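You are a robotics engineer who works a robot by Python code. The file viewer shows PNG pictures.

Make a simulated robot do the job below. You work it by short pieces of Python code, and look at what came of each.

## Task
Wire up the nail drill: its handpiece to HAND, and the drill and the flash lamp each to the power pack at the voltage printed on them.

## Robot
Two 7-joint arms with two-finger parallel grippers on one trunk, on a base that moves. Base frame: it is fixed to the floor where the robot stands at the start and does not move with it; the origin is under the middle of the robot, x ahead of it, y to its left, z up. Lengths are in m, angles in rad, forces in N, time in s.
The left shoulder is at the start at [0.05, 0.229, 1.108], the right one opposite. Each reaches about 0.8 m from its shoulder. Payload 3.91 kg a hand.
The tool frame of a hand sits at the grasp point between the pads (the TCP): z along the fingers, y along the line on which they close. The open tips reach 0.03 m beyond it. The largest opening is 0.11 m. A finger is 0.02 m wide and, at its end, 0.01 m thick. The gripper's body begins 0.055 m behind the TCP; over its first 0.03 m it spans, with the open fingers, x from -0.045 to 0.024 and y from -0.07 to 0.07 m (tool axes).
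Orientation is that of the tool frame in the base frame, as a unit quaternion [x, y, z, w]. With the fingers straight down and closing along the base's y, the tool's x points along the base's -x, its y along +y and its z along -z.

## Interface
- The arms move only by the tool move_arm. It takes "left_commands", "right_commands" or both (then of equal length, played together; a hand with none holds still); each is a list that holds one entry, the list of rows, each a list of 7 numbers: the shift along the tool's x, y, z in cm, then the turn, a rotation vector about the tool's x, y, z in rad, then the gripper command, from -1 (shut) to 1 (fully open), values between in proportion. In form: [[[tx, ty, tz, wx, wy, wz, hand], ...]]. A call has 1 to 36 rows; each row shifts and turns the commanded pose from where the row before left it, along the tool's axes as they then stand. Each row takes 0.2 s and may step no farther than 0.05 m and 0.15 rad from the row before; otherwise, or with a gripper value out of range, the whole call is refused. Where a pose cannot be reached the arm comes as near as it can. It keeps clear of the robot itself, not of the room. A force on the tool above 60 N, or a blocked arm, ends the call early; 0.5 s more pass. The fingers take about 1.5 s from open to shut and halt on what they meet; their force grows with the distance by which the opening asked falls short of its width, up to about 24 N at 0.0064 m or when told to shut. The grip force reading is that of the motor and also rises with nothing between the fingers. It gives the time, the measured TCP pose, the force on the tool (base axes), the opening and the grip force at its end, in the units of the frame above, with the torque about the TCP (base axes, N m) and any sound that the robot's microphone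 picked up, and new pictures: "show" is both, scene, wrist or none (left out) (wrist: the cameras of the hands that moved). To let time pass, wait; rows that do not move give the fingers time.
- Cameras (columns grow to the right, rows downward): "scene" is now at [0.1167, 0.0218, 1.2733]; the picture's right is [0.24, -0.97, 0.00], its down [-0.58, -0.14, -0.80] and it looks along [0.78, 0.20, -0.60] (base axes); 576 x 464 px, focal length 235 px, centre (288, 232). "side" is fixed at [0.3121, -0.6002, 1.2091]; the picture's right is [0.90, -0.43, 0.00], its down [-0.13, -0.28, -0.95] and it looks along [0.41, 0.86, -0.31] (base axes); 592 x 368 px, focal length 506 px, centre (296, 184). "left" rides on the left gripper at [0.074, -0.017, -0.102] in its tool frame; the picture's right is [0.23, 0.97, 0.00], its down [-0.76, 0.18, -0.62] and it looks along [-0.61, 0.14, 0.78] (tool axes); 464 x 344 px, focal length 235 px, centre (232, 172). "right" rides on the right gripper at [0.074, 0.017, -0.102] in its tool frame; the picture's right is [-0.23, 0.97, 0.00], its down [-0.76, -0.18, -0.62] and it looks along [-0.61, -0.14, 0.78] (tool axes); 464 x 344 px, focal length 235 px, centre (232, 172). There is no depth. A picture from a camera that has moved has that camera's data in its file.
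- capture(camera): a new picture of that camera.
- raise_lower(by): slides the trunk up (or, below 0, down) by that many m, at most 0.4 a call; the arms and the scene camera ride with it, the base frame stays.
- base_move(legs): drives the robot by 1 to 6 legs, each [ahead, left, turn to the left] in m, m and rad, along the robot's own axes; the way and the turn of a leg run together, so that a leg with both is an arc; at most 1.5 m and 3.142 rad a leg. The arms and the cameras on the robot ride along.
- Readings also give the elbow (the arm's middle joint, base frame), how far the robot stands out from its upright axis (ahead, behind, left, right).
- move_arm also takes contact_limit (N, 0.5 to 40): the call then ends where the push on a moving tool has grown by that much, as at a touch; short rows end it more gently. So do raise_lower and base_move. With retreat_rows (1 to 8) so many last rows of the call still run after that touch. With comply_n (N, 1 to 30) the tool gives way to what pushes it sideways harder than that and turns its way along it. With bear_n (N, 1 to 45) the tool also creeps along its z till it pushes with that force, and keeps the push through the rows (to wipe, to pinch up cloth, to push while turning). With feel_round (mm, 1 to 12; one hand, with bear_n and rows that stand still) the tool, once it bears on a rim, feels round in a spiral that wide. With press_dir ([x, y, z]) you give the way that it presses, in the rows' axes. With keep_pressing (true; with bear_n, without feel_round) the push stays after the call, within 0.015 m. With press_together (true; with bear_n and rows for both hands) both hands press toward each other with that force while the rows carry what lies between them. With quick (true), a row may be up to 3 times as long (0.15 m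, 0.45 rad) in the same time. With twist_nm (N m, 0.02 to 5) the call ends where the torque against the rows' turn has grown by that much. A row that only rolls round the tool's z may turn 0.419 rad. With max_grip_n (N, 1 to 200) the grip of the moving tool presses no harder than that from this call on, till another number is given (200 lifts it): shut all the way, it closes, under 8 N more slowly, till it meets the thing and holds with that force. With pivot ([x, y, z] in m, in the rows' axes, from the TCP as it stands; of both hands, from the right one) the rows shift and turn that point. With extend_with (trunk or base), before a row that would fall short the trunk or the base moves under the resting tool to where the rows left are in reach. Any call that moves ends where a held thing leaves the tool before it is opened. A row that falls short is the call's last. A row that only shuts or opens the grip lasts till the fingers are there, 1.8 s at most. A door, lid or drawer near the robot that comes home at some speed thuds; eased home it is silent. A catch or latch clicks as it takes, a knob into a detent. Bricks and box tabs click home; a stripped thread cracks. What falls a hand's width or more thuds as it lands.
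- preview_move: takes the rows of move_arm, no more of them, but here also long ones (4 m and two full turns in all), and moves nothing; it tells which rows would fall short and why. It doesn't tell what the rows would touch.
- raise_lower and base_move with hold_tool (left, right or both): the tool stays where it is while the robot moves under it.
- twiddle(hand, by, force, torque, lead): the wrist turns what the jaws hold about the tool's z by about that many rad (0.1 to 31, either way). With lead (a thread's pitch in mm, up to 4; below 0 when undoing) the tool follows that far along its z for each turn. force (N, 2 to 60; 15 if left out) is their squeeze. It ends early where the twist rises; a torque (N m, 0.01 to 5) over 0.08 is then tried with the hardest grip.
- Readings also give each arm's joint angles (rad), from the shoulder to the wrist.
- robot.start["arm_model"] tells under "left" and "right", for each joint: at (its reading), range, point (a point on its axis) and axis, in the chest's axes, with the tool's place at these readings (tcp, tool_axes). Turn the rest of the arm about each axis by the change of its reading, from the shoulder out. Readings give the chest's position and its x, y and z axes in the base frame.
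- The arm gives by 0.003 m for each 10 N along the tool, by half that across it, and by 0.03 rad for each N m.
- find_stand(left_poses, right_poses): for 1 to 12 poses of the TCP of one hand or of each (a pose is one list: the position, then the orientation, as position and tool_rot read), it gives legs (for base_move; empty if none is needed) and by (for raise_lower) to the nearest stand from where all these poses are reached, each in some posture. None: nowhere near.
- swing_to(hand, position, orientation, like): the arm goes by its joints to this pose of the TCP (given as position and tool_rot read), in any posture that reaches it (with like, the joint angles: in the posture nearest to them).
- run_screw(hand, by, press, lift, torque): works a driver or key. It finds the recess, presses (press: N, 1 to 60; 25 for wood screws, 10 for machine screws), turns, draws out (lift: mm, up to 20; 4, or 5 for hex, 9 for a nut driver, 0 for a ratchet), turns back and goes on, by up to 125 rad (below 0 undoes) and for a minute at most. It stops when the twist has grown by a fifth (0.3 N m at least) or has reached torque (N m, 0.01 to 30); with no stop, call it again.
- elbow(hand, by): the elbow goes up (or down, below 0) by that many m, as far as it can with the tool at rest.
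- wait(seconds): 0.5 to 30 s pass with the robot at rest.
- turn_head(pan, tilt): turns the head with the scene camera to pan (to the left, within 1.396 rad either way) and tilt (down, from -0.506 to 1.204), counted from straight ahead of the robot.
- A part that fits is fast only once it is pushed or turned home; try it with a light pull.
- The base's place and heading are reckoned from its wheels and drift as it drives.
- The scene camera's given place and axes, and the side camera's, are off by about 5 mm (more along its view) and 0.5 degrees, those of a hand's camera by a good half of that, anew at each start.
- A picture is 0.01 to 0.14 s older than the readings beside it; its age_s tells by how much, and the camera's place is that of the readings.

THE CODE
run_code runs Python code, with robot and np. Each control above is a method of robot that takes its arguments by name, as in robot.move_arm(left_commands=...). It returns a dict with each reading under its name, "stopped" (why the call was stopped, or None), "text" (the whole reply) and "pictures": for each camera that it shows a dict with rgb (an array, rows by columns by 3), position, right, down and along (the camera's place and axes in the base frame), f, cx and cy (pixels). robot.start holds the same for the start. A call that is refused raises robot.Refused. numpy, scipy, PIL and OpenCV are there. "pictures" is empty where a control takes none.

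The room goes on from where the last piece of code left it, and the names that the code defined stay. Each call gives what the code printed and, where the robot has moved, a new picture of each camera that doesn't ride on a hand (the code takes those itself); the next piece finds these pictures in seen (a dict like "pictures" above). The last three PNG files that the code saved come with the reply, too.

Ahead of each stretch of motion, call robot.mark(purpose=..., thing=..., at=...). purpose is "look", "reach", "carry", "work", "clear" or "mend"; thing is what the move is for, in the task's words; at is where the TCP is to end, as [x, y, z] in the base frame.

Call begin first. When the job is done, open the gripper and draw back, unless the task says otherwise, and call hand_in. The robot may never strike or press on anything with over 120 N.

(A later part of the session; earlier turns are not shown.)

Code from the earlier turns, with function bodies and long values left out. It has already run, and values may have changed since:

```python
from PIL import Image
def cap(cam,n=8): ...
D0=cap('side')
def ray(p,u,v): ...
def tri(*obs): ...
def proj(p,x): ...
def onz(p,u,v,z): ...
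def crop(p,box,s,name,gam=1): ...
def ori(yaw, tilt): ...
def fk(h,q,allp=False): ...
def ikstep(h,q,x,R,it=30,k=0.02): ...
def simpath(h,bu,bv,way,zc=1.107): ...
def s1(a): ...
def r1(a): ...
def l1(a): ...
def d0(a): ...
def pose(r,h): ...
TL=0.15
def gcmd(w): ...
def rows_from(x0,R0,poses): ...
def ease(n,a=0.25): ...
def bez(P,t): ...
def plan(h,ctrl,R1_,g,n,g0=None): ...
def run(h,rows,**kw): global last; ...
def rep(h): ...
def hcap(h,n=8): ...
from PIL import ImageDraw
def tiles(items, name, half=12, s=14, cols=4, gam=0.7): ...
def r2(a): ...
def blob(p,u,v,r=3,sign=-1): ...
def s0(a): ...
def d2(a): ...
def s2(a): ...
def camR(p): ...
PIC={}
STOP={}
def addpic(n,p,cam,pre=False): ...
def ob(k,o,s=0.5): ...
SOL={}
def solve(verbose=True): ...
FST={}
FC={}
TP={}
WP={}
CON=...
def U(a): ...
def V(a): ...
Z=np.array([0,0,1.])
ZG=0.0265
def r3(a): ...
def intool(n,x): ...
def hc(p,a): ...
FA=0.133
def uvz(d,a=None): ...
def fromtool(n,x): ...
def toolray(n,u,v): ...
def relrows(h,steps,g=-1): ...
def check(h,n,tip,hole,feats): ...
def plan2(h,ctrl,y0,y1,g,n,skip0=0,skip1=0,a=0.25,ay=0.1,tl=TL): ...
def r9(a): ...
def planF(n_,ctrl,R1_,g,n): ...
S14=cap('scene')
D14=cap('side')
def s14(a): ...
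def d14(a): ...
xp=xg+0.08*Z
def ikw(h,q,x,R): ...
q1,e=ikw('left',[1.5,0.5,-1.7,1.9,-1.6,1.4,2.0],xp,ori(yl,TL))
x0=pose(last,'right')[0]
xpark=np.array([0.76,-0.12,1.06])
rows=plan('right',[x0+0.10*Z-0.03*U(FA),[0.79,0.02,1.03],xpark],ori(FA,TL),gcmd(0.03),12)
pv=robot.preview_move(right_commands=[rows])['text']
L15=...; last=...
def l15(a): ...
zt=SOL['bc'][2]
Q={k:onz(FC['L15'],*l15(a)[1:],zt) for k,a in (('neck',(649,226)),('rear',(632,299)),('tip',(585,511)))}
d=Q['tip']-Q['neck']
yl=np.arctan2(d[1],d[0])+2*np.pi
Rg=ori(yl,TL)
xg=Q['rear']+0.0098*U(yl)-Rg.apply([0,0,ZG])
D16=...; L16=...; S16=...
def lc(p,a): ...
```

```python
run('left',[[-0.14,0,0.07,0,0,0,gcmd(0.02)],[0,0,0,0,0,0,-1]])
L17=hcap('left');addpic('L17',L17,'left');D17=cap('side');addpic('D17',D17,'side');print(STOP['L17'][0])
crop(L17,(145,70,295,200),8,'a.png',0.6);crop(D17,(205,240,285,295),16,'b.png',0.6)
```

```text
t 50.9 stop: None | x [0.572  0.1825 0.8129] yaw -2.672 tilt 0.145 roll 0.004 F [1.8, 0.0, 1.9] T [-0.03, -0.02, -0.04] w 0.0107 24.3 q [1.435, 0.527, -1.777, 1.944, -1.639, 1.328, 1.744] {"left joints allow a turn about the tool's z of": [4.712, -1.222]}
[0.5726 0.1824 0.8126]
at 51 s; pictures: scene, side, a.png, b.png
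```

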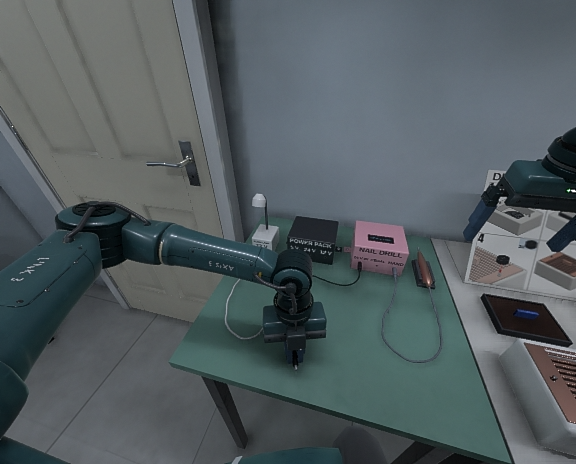

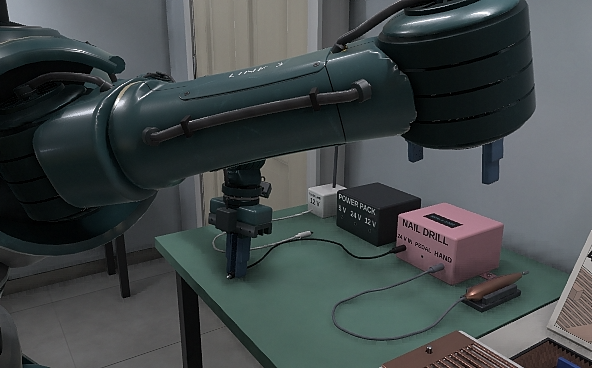

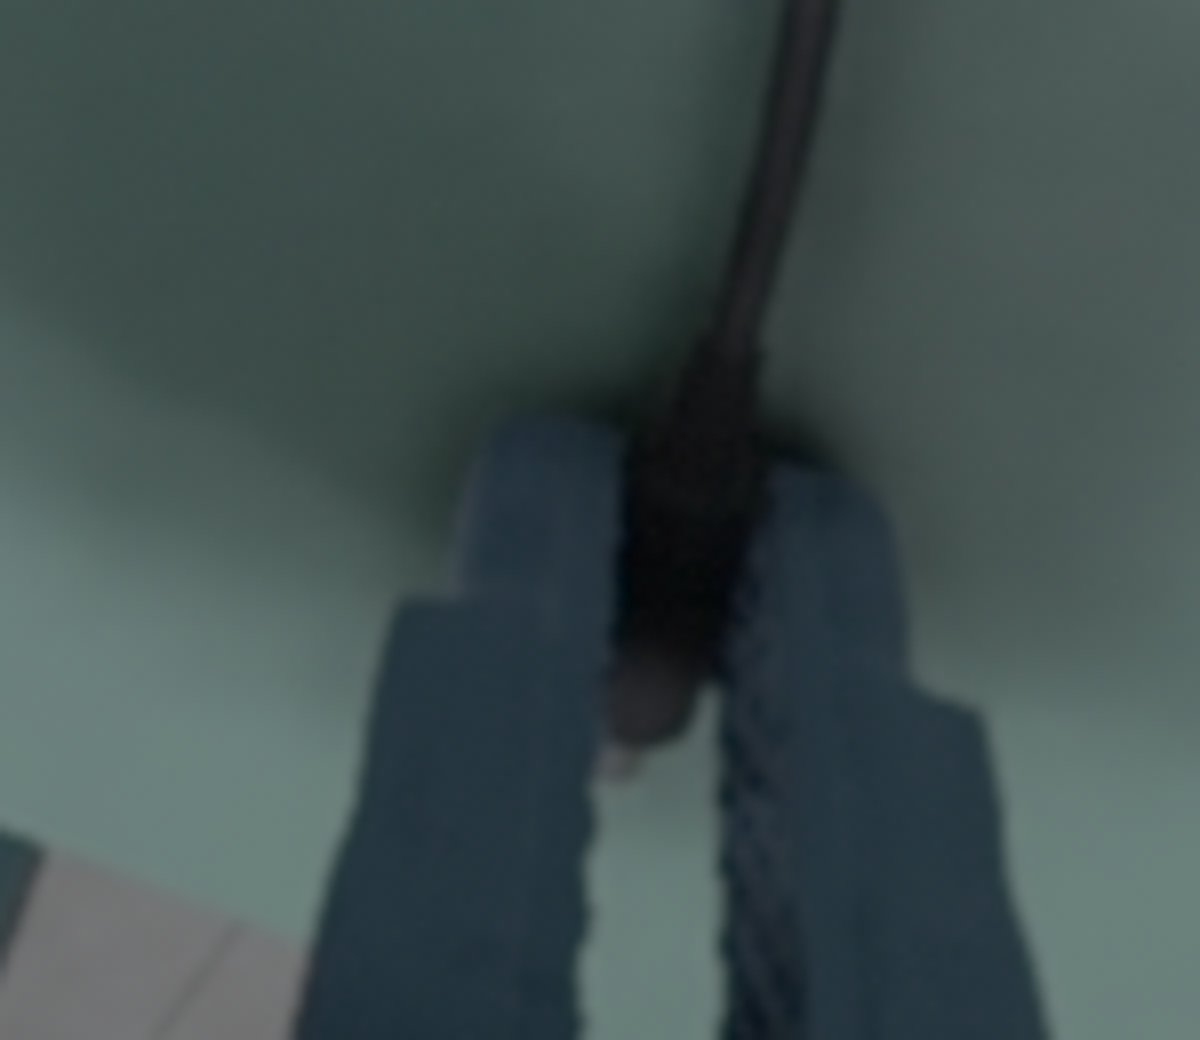

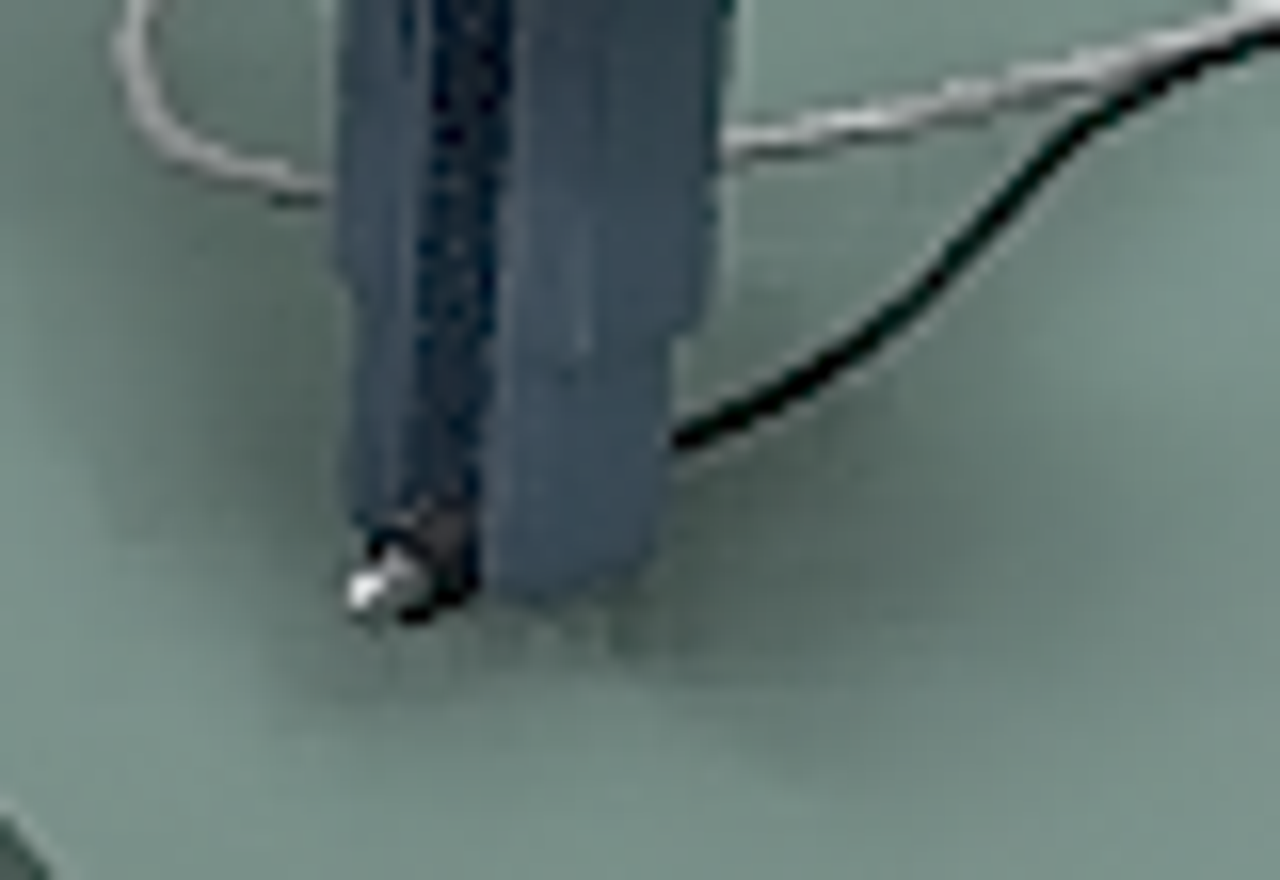

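```python
ob('bt',lc(L17,(612,769)),1.0)
TP['lo']=([-.009,.014,.03],[.003]*3)
solve(['bt','24'])
tipC=intool('L17',onz(FC['L17'],*lc(0,(612,769))[1:],SOL['bt'][2]));print(tipC,FST['L17'][0])
Ri=ori(FA,0.147);xt=SOL['24']-0.010*U(FA)-Ri.apply(tipC);x0=pose(last,'left')[0]
rows,ps=plan2('left',[x0+0.07*Z,[0.56,0.25,0.875],[0.60,0.30,0.87],xt-0.11*U(FA)+0.006*Z,xt],yl,FA,-1,31,skip0=1,skip1=4,a=0.15,ay=0.08,tl=0.147)
print(np.array([p[0] for p in ps[::3]]))
pv=robot.preview_move(left_commands=[rows])['text'];print(pv)
if pv.startswith('every row'):
    robot.mark(purpose="carry",thing="black lead's plug to the power pack's 24 V",at=list(xt))
    run('left',rows)
    L18=hcap('left',12);addpic('L18',L18,'left');D18=cap('side');addpic('D18',D18,'side');print(xt,STOP['L18'][0])
    crop(L18,(20,60,364,230),4,'a.png',0.6);crop(D18,(315,185,405,260),12,'b.png',0.6);crop(L18,(145,70,295,200),8,'c.png',0.5)
```

```text
rms 0.4822955857175368 [(('F', 'R1', 1, -1), 'R1', array([-0.9, -0.4])), (('F', 'R2', -1, -1), 'R2', array([-0.2,  0.8])), (('F', 'R3', -1, -1), 'R3', array([-0.5,  1.3]))]
24 [0.8541 0.2425 0.8089] [1.9 2.  0.6]
bt [0.5485 0.17   0.7853] [0.7 0.6 0.7]
[-0.0234 -0.0001  0.0309] [0.5727 0.1824 0.8125]
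max step 1.9885554084756618 0.1453982844658113
[[0.572  0.1825 0.8145]
 [0.5717 0.1852 0.833 ]
 [0.5716 0.1992 0.8547]
 [0.5759 0.2189 0.8653]
 [0.5882 0.2375 0.8681]
 [0.6107 0.25   0.8656]
 [0.6445 0.2536 0.8596]
 [0.6892 0.2487 0.8516]
 [0.7433 0.2399 0.8433]
 [0.7972 0.2361 0.8374]
 [0.8168 0.2377 0.8361]]
every row is in reach
t 57.6 stop: None | x [0.8161 0.2379 0.8345] yaw 0.133 tilt 0.143 roll 0.003 F [0.2, 0.4, 0.2] T [0.0, 0.01, -0.03] w 0.0108 24.3 q [1.503, 0.239, -1.759, 1.026, -1.627, 1.262, -2.34] {"left joints allow a turn about the tool's z of": [0.524, -5.236]}
[0.8168 0.2377 0.8361] [0.8167 0.2382 0.8342]
at 58 s; pictures: scene, side, a.png, b.png, c.png
```

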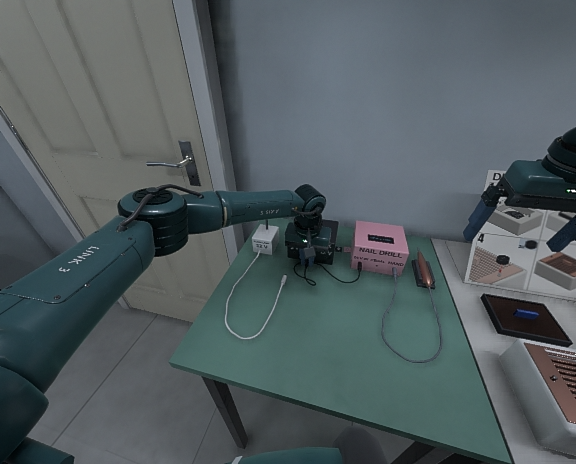

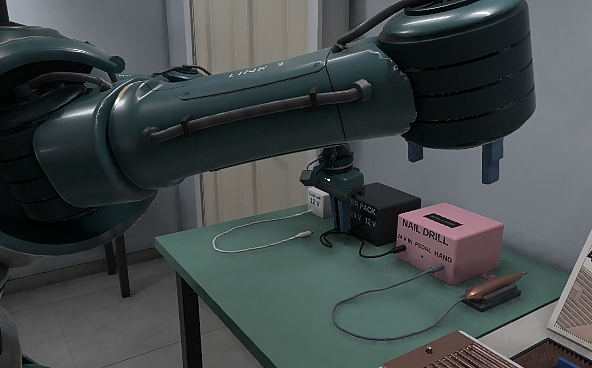

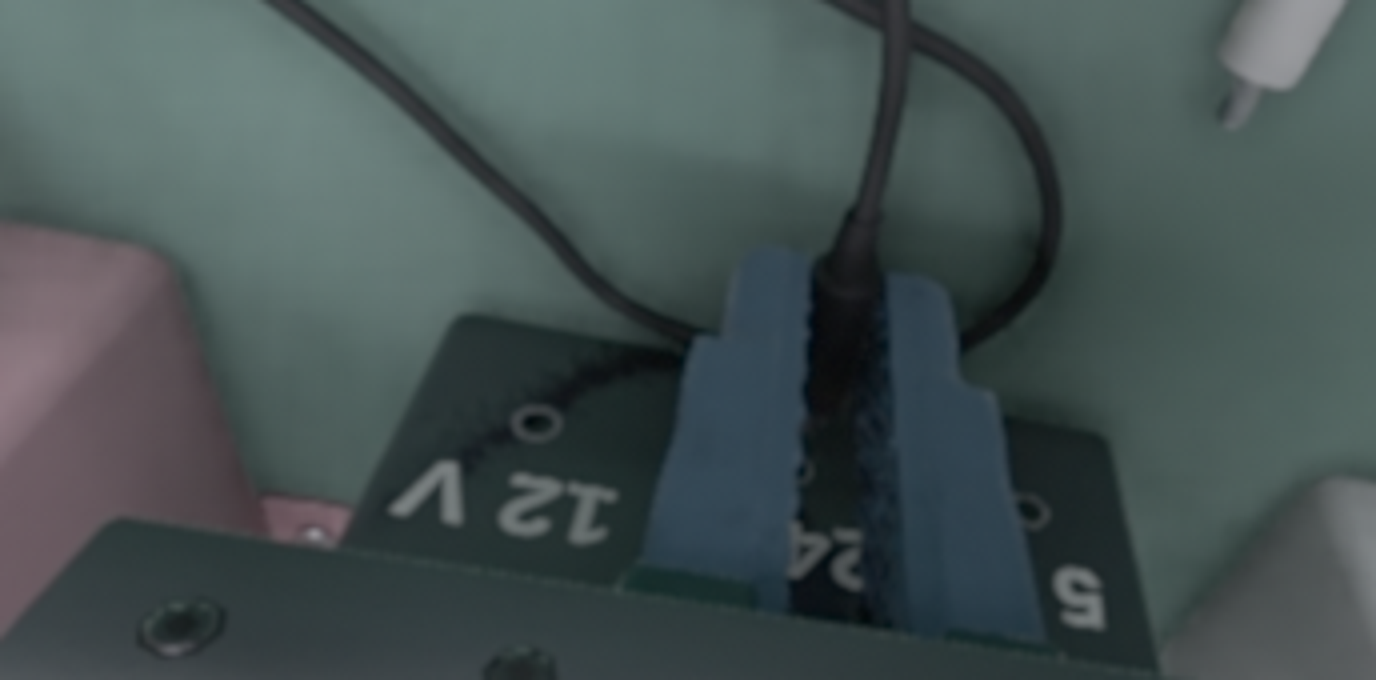

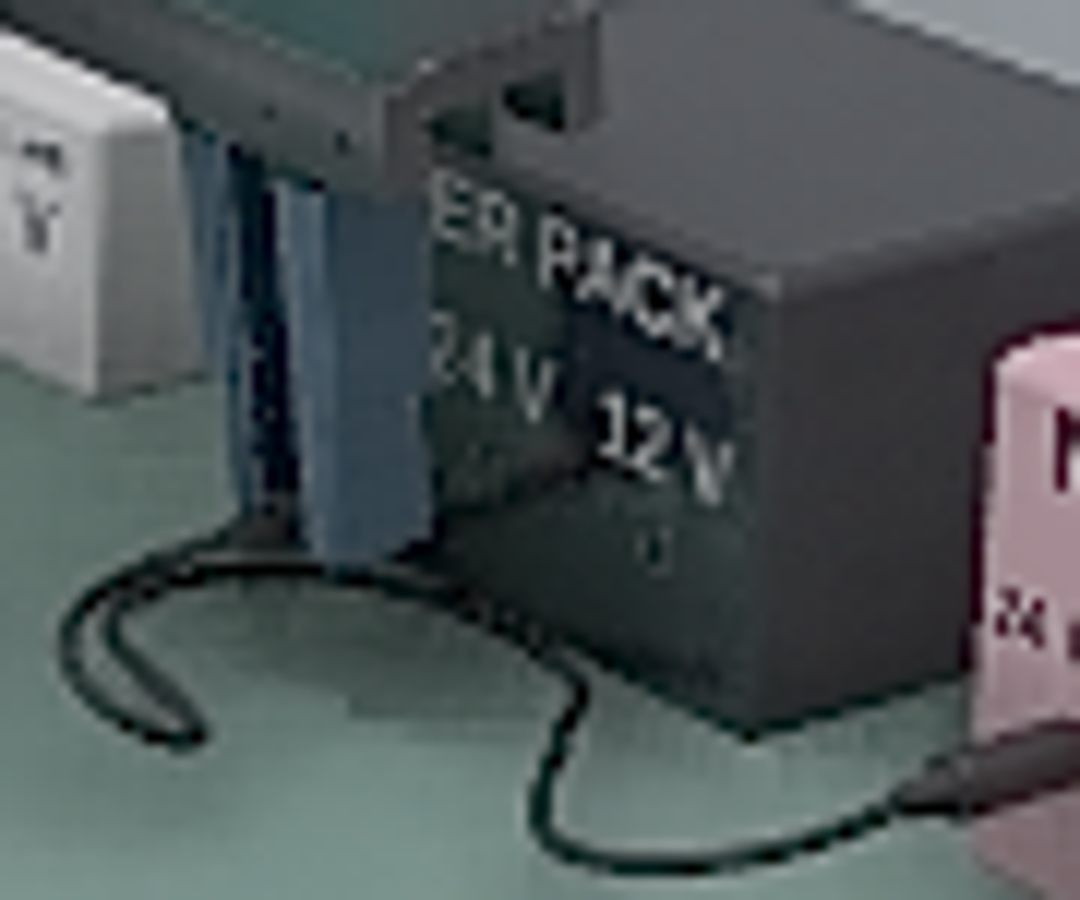

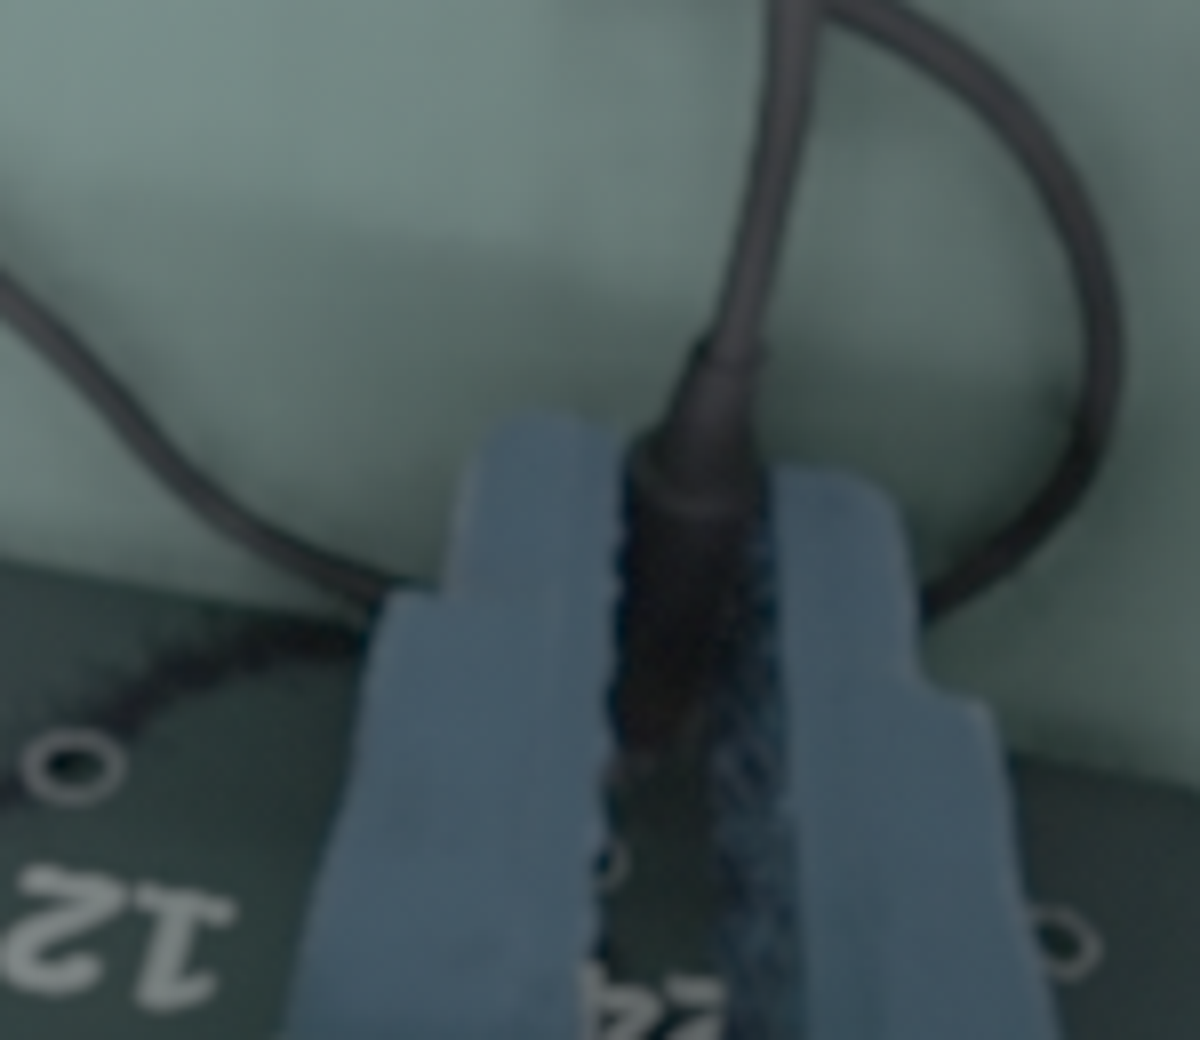

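```python
from scipy.ndimage import map_coordinates
from scipy.optimize import minimize
def ring(n,Xc,start=None,a0=0,a1=360,r=0.0032):
    p=FC[n];g=np.asarray(p['rgb'],float)[:,:,0];an=np.radians(np.linspace(a0,a1,40))
    c=proj(p,Xc);E=np.array([proj(p,Xc+r*(np.cos(a)*V(FA)+np.sin(a)*Z)) for a in an])-c
    s0_=c if start is None else np.array(start)
    f=lambda x,k:map_coordinates(g,[x[1]+k*E[:,1]-.5,x[0]+k*E[:,0]-.5],order=1).mean()
    cost=lambda x:-(f(x,1)-0.5*f(x,0.55)-0.5*f(x,1.45))
    G=[s0_+[a,b] for a in np.arange(-3,3.1,.5) for b in np.arange(-3,3.1,.5)];x=min(G,key=cost)
    G=[x+[a,b] for a in np.arange(-.5,.51,.05) for b in np.arange(-.5,.51,.05)];x=min(G,key=cost)
    print('ring',n,c,'->',x,round(-cost(x),1));return (PIC[n],x[0],x[1])
WP['5']=(2*SOL['24']-SOL['12'],[.01]*3)
CON.append(lambda g:(g('5')+g('12')-2*g('24'))/0.0001)
CON.append(lambda g:[(g('24')-g('12'))@U(FA)/0.0003,(g('12')-g('24in'))@U(FA)/0.0007,(np.linalg.norm(g('24')-g('12'))-np.linalg.norm(g('hand')-g('pedal')))/0.0004])
ob('5',lc(L18,(1058,944)),0.35);ob('24',lc(L18,(582,858)),0.6);ob('12',lc(L18,(73,765.5)),0.25)
solve(['12','24','5','left'])
ring('L18',SOL['12']);ring('L18',SOL['5'],a0=-100,a1=100);ring('L18',SOL['24'],a0=-55,a1=55);ring('R11',SOL['12']);ring('D0',SOL['24']);ring('D0',SOL['12'])
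print('hole - tip (mm)',uvz(SOL['24']-fromtool('L18',tipC))*1000,FST['L18'][0])
def overlay(n,st,box,s,name,gam=0.6):
    im=crop(PIC[n],box,s,None,gam);d=ImageDraw.Draw(im);w=STOP[st][2]/2+0.0006
    for sy in (1,-1):
        P=[fromtool(st,np.array([a,sy*(w+b),0.03])) for a,b in ((.0094,0),(.0094,.009),(-.0094,.009),(-.0094,0),(.0094,0))]
        d.line([tuple((proj(FC[n],x)-box[:2])*s) for x in P],fill='red')
    if name: im.save(name)
    return im
ims=[overlay('D17','L17',(220,255,260,285),16,None),overlay('D18','L18',(322,212,362,242),16,None),overlay('D11','R11',(372,236,412,266),16,None),overlay('D10','R10',(243,283,283,313),16,None)]
out=Image.new('RGB',(1280,960))
for i,im in enumerate(ims): out.paste(im,(i%2*640,i//2*480))
out.save('a.png')
```

```text
rms 0.47955534481780504 [(('F', 'R1', 1, -1), 'R1', array([-0.9, -0.4])), (('F', 'R2', -1, -1), 'R2', array([-0.2,  0.9])), (('F', 'R3', -1, -1), 'R3', array([-0.5,  1.3]))]
left [ 0.0021 -0.0017 -0.0026  0.0014 -0.0009 -0.0023] [0.4 0.5 0.5 3.  2.1 1.7]
24 [0.8544 0.2424 0.8088] [0.6 0.6 0.6]
12 [0.8605 0.1965 0.8088] [0.6 0.5 0.6]
5 [0.8483 0.2882 0.8088] [0.7 0.7 0.6]
ring L18 [154.0713 165.7382] -> [154.1713 165.7882] 12.1
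ring L18 [277.2164 187.9262] -> [277.5664 187.7262] 8.9
ring L18 [217.9685 177.2462] -> [218.4685 177.3962] 6.8
ring R11 [392.6496 141.3012] -> [392.6496 141.3512] 21.4
ring D0 [355.1669 223.4988] -> [355.4169 223.8988] 8.8
ring D0 [369.589  230.6421] -> [369.539  230.9921] 7.1
hole - tip (mm) [10.3557 -0.5048  1.7435] [0.8168 0.2379 0.8344]
at 58 s; pictures: a.png
```

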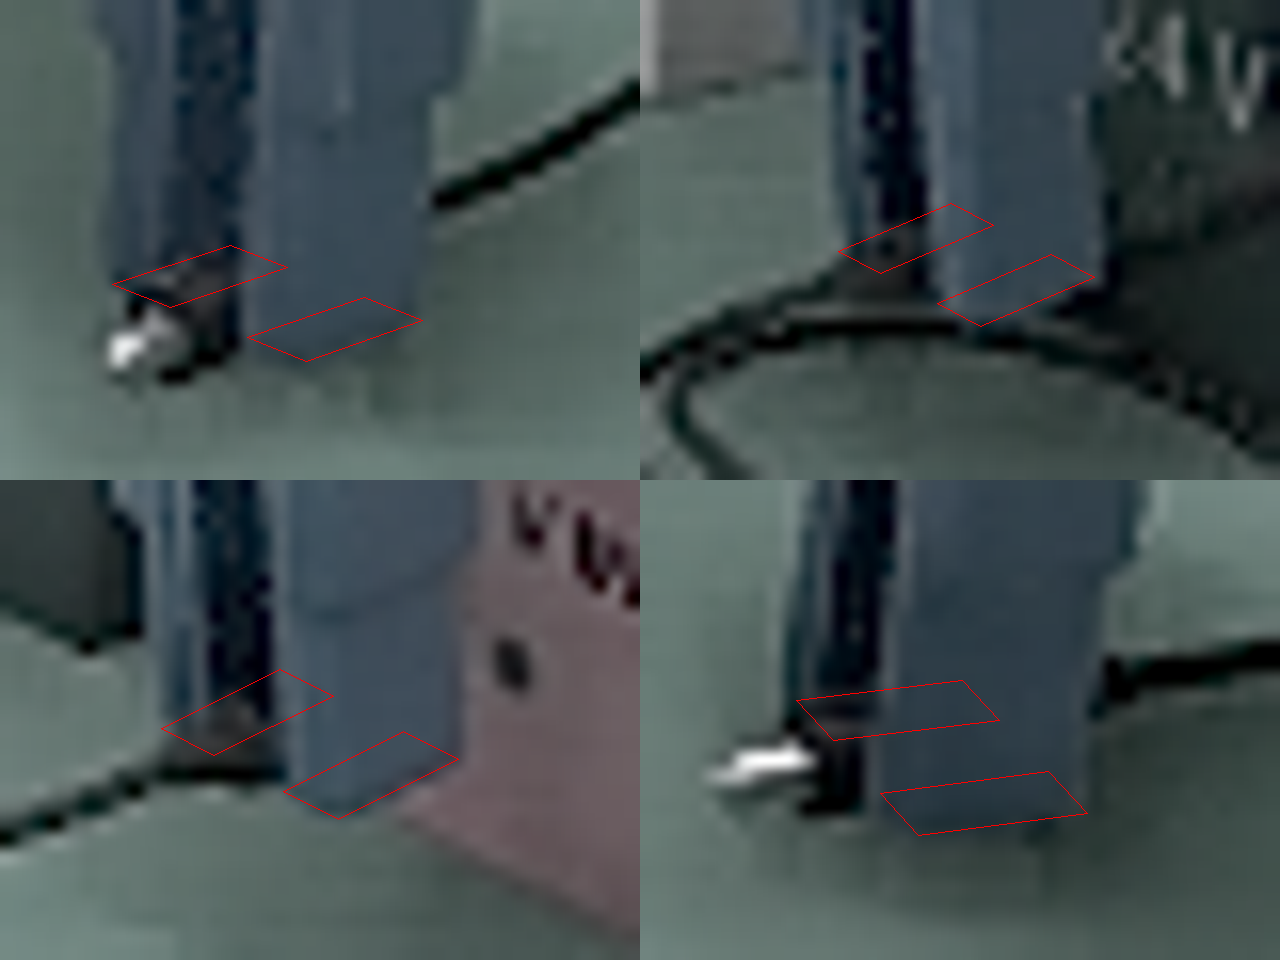

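```python
ob('24',(D0,355.42,223.9),0.3);ob('12',(D0,369.54,230.99),0.3);ob('24',(L18,218.47,177.4),0.5);ob('5',(L18,277.57,187.73),0.35)
TP['fo2']=([.0094,-.015,.03],[.001]*3)
ob(('T','L18','ff'),(D18,322+(1104-640)/16,212+281/16),0.5);ob(('T','L18','fo'),(D18,322+(985-640)/16,212+333/16),0.7)
solve([]);e=uvz(SOL['24']-fromtool('L18',tipC))*1000;print(e)
run('left',relrows('left',[(3.5,e[1]*.75,e[2]*.75),(2.8,e[1]*.25,e[2]*.25),(e[0]-6.3-2.2,0,0)]))
def checkL(n,tip,hole,feats):
    p=hcap('left',12);addpic(n,p,'left');solve([])
    for k,a0,a1 in feats: ob(k,ring(n,SOL[k],a0=a0,a1=a1),0.25 if a1-a0>300 else 0.4)
    solve([hole]);e=uvz(SOL[hole]-fromtool(n,tip))*1000;print('hole - tip (mm)',e);return p
L19=checkL('L19',tipC,'24',(('12',0,360),('5',-90,90)));D19=cap('side')
crop(L19,(145,110,295,210),9,'a.png',0.45);crop(D19,(315,185,405,260),12,'b.png',0.6)
```

```text
rms 0.48322013453620904 [(('F', 'R1', 1, -1), 'R1', array([-0.9, -0.4])), (('F', 'R2', -1, -1), 'R2', array([-0.2,  0.8])), (('F', 'R3', -1, -1), 'R3', array([-0.5,  1.3]))]
[10.1624 -0.4413  1.8567]
t 58.6 stop: None | x [0.8243 0.2376 0.8361] yaw 0.133 tilt 0.143 roll 0.003 F [0.4, -0.4, 0.0] T [-0.01, 0.0, 0.01] w 0.0108 24.3 q [1.501, 0.215, -1.752, 0.969, -1.616, 1.267, -2.375] {"left joints allow a turn about the tool's z of": [0.524, -5.411]}
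rms 0.4832201395897292 [(('F', 'R1', 1, -1), 'R1', array([-0.9, -0.4])), (('F', 'R2', -1, -1), 'R2', array([-0.2,  0.8])), (('F', 'R3', -1, -1), 'R3', array([-0.5,  1.3]))]
ring L19 [156.8868 157.2292] -> [155.5868 156.4792] 13.4
ring L19 [282.9121 180.4402] -> [281.6121 179.5902] 8.8
rms 0.48049004810772816 [(('F', 'R1', 1, -1), 'R1', array([-0.9, -0.4])), (('F', 'R2', -1, -1), 'R2', array([-0.2,  0.8])), (('F', 'R3', -1, -1), 'R3', array([-0.5,  1.3]))]
24 [0.8542 0.2419 0.8089] [0.5 0.5 0.6]
hole - tip (mm) [2.2709 0.1614 0.2141]
at 59 s; pictures: scene, side, a.png, b.png
```

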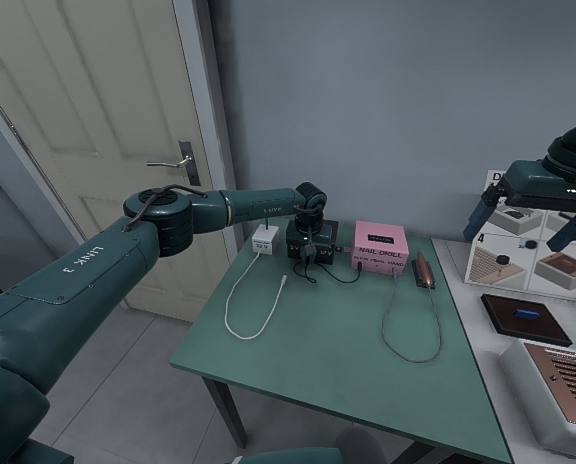

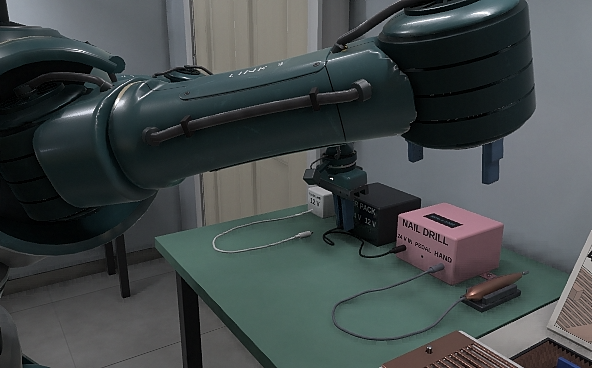

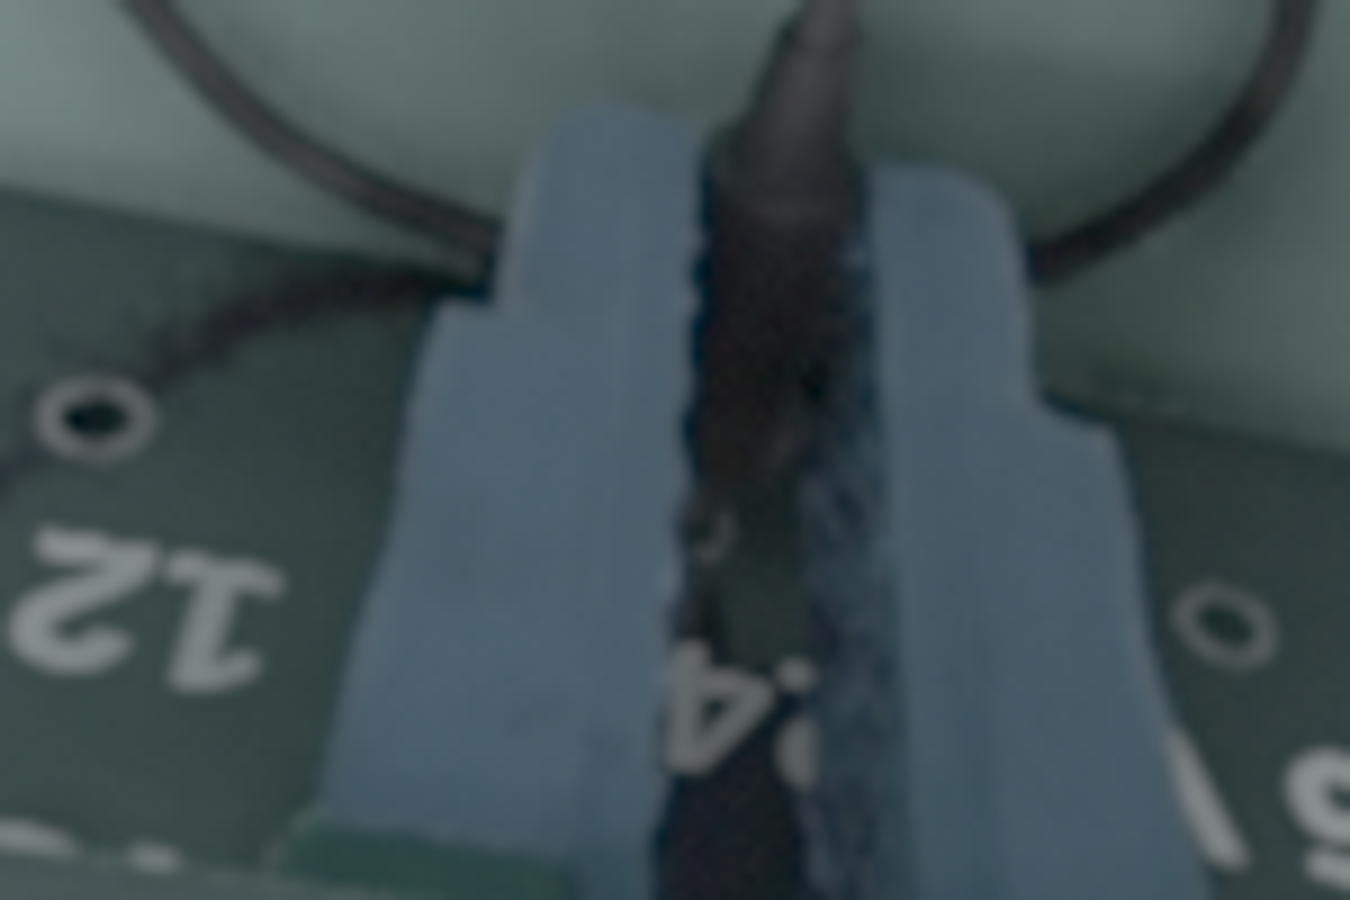

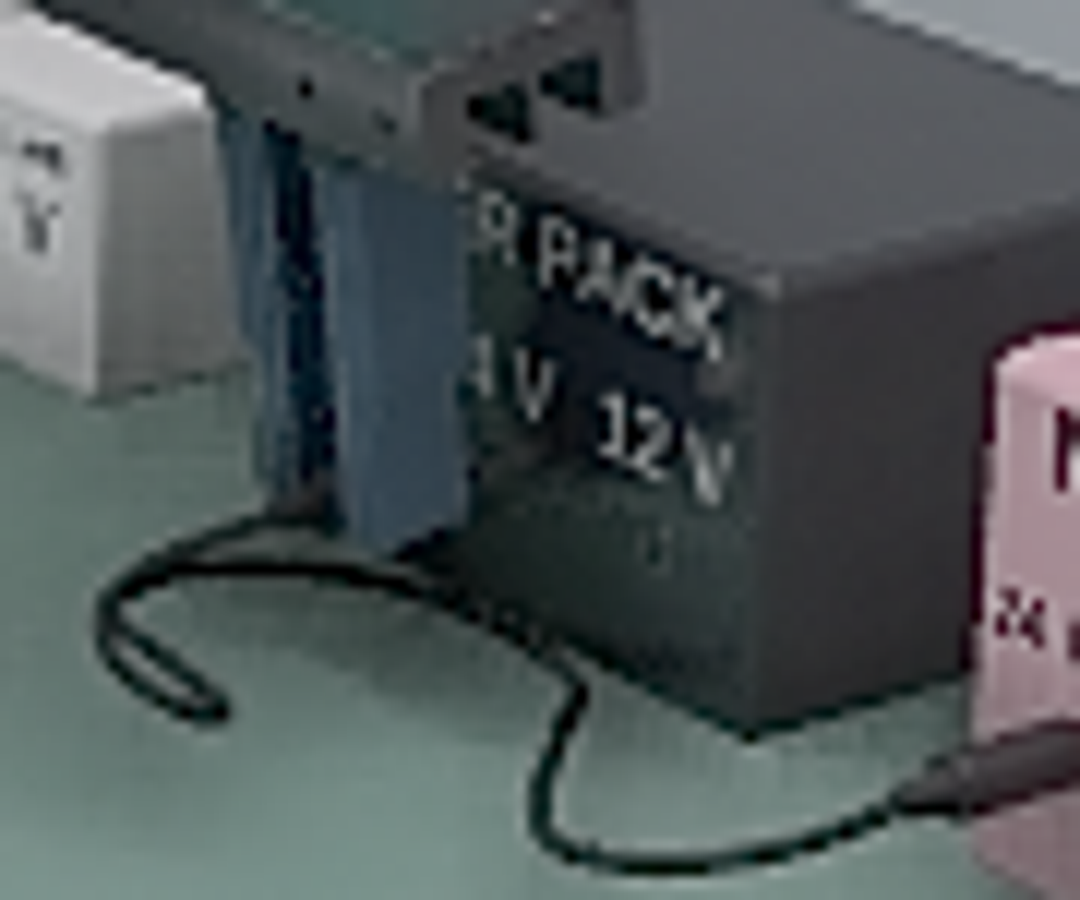

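```python
x0=pose(last,'left')[0]
robot.mark(purpose="work",thing="push black lead's plug into the power pack's 24 V",at=list(x0+0.011*U(FA)))
run('left',relrows('left',[(1.2,0.15,0.1),(1.2,0,0),(1.3,0,0),(1.3,0,0)]),contact_limit=7)
if not last['stopped'] and np.linalg.norm(last['left_contact_force'])<5.5:
    run('left',relrows('left',[(1.7,0,0)]*4+[(1.2,0,0)]*3+[(0,0,0)]*2),contact_limit=26)
L20=checkL('L20',tipC,'24',(('12',0,360),('5',0,360)));D20=cap('side');S20=cap('scene')
crop(L20,(145,110,295,210),9,'a.png',0.45);crop(D20,(315,175,505,290),7,'b.png',0.6)
```

```text
t 59.7 stop: None | x [0.8282 0.2388 0.837 ] yaw 0.133 tilt 0.141 roll 0.001 F [-3.4, -2.1, 0.6] T [-0.06, 0.09, -0.01] w 0.0108 24.7 q [1.497, 0.199, -1.747, 0.932, -1.609, 1.271, -2.4] {"left joints allow a turn about the tool's z of": [0.524, -5.411]}
t 61.7 stop: None | x [0.8359 0.2394 0.8364] yaw 0.130 tilt 0.128 roll 0.002 F [-11.8, -1.6, 0.3] T [-0.02, 0.26, 0.0] w 0.0108 23.5 q [1.489, 0.162, -1.74, 0.846, -1.595, 1.283, -2.45] {'left_mean force': [-11.83, -1.32, 0.77], 'right_mean force': [-0.13, 0.17, 0.25], "left joints allow a turn about the tool's z of": [0.524, -5.411], 'heard': 'snap'}
rms 0.48049005061459693 [(('F', 'R1', 1, -1), 'R1', array([-0.9, -0.4])), (('F', 'R2', -1, -1), 'R2', array([-0.2,  0.8])), (('F', 'R3', -1, -1), 'R3', array([-0.5,  1.3]))]
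ring L20 [155.6196 144.2781] -> [155.9196 144.2281] 14.0
ring L20 [287.6456 169.3959] -> [287.1956 169.0959] 9.7
rms 0.4790746508667803 [(('F', 'R1', 1, -1), 'R1', array([-0.9, -0.4])), (('F', 'R2', -1, -1), 'R2', array([-0.2,  0.9])), (('F', 'R3', -1, -1), 'R3', array([-0.5,  1.3]))]
24 [0.8542 0.2419 0.8088] [0.5 0.4 0.6]
hole - tip (mm) [-8.6466  0.1789 -0.2612]
at 62 s; pictures: scene, side, a.png, b.png
```

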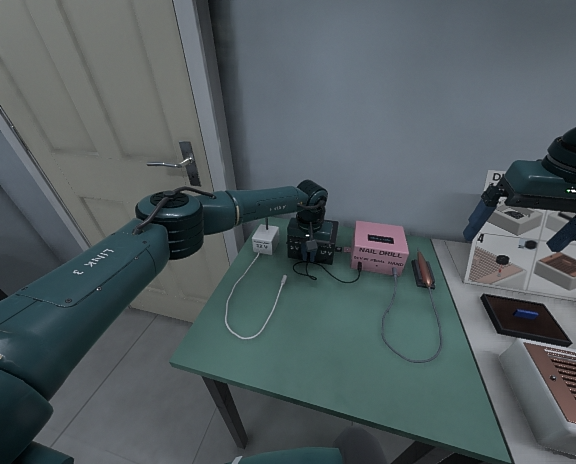

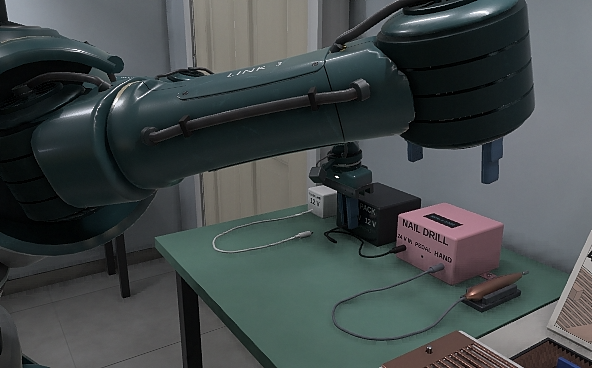

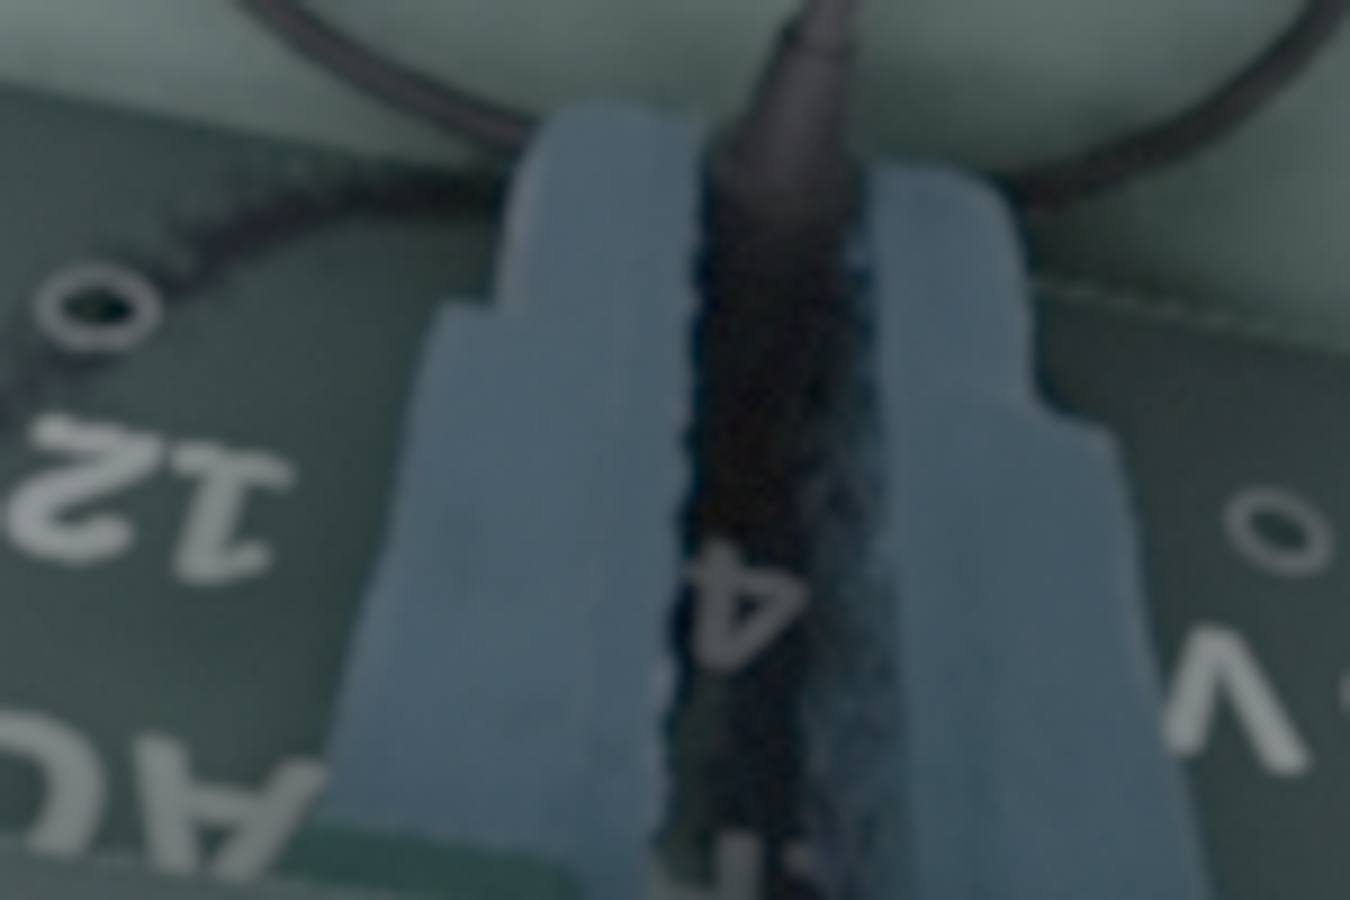

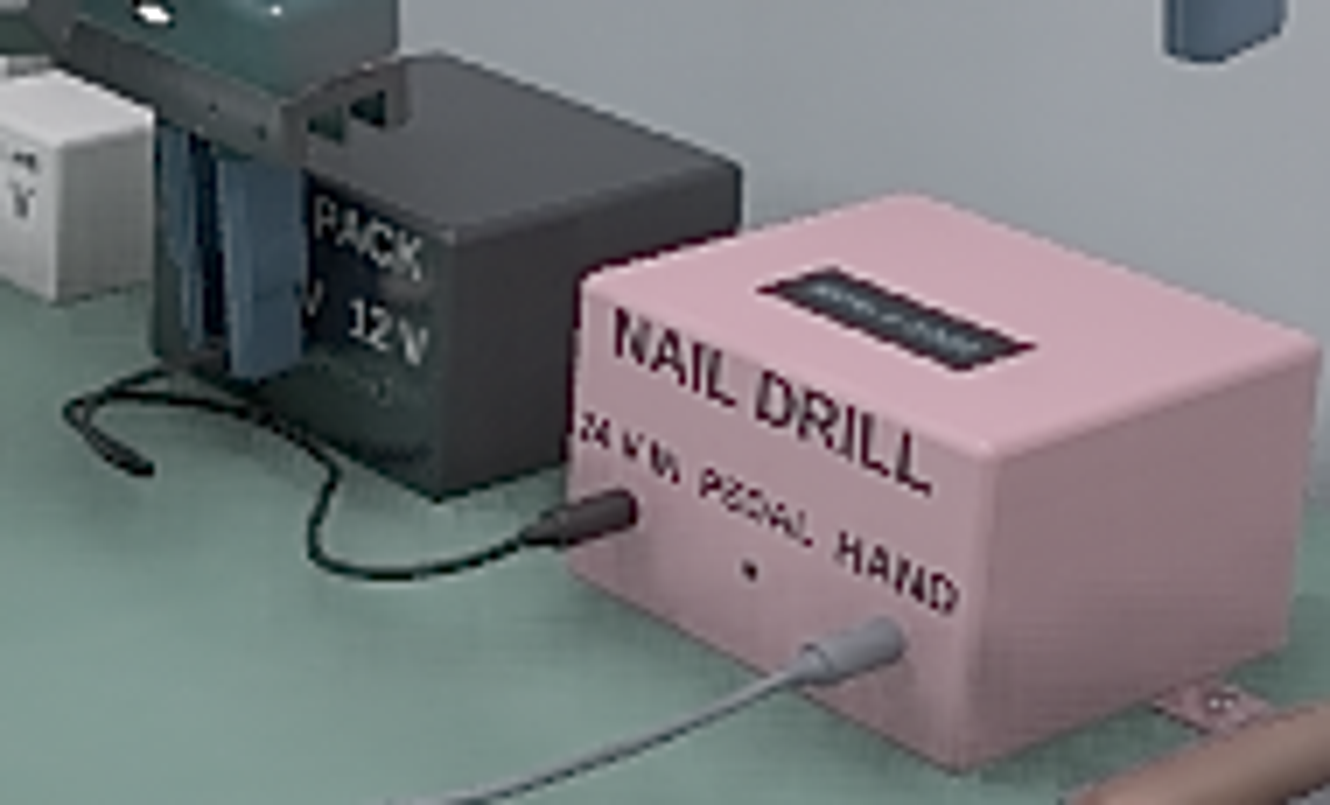

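```python
robot.mark(purpose="work",thing="light pull on the plug in the power pack's 24 V",at=list(pose(last,'left')[0]-0.001*U(FA)))
run('left',relrows('left',[(-2.2,0,0),(-2.0,0,0),(-1.5,0,0)]+[(0,0,0)]*3))
L21=checkL('L21',tipC,'24',(('12',0,360),('5',0,360)));D21=cap('side');addpic('D21',D21,'side');S21=cap('scene');addpic('S21',S21,'scene')
crop(S21,(240,220,340,310),11,'a.png',0.7);crop(D21,(270,205,350,260),16,'b.png',0.7)
R21=hcap('right');crop(R21,(0,0,464,260),3,'c.png',0.7)
```

```text
t 63.1 stop: None | x [0.8354 0.2395 0.836 ] yaw 0.130 tilt 0.146 roll -0.004 F [2.4, -2.2, -0.2] T [-0.06, -0.1, -0.07] w 0.0105 24.2 q [1.492, 0.183, -1.744, 0.89, -1.609, 1.265, -2.424] {'left_mean force': [1.37, -2.3, -0.91], 'right_mean force': [-0.02, 0.13, 0.18], "left joints allow a turn about the tool's z of": [0.524, -5.411]}
rms 0.47907465161328605 [(('F', 'R1', 1, -1), 'R1', array([-0.9, -0.4])), (('F', 'R2', -1, -1), 'R2', array([-0.2,  0.9])), (('F', 'R3', -1, -1), 'R3', array([-0.5,  1.3]))]
ring L21 [155.5804 143.7911] -> [155.8304 144.1911] 15.1
ring L21 [287.4746 169.1728] -> [287.2246 169.2228] 9.2
rms 0.4773597911805645 [(('F', 'R1', 1, -1), 'R1', array([-0.9, -0.4])), (('F', 'R2', -1, -1), 'R2', array([-0.2,  0.9])), (('F', 'R3', -1, -1), 'R3', array([-0.5,  1.3]))]
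24 [0.8542 0.2419 0.8088] [0.5 0.4 0.6]
hole - tip (mm) [-8.742   0.1054 -0.2588]
at 63 s; pictures: scene, side, a.png, b.png, c.png
```

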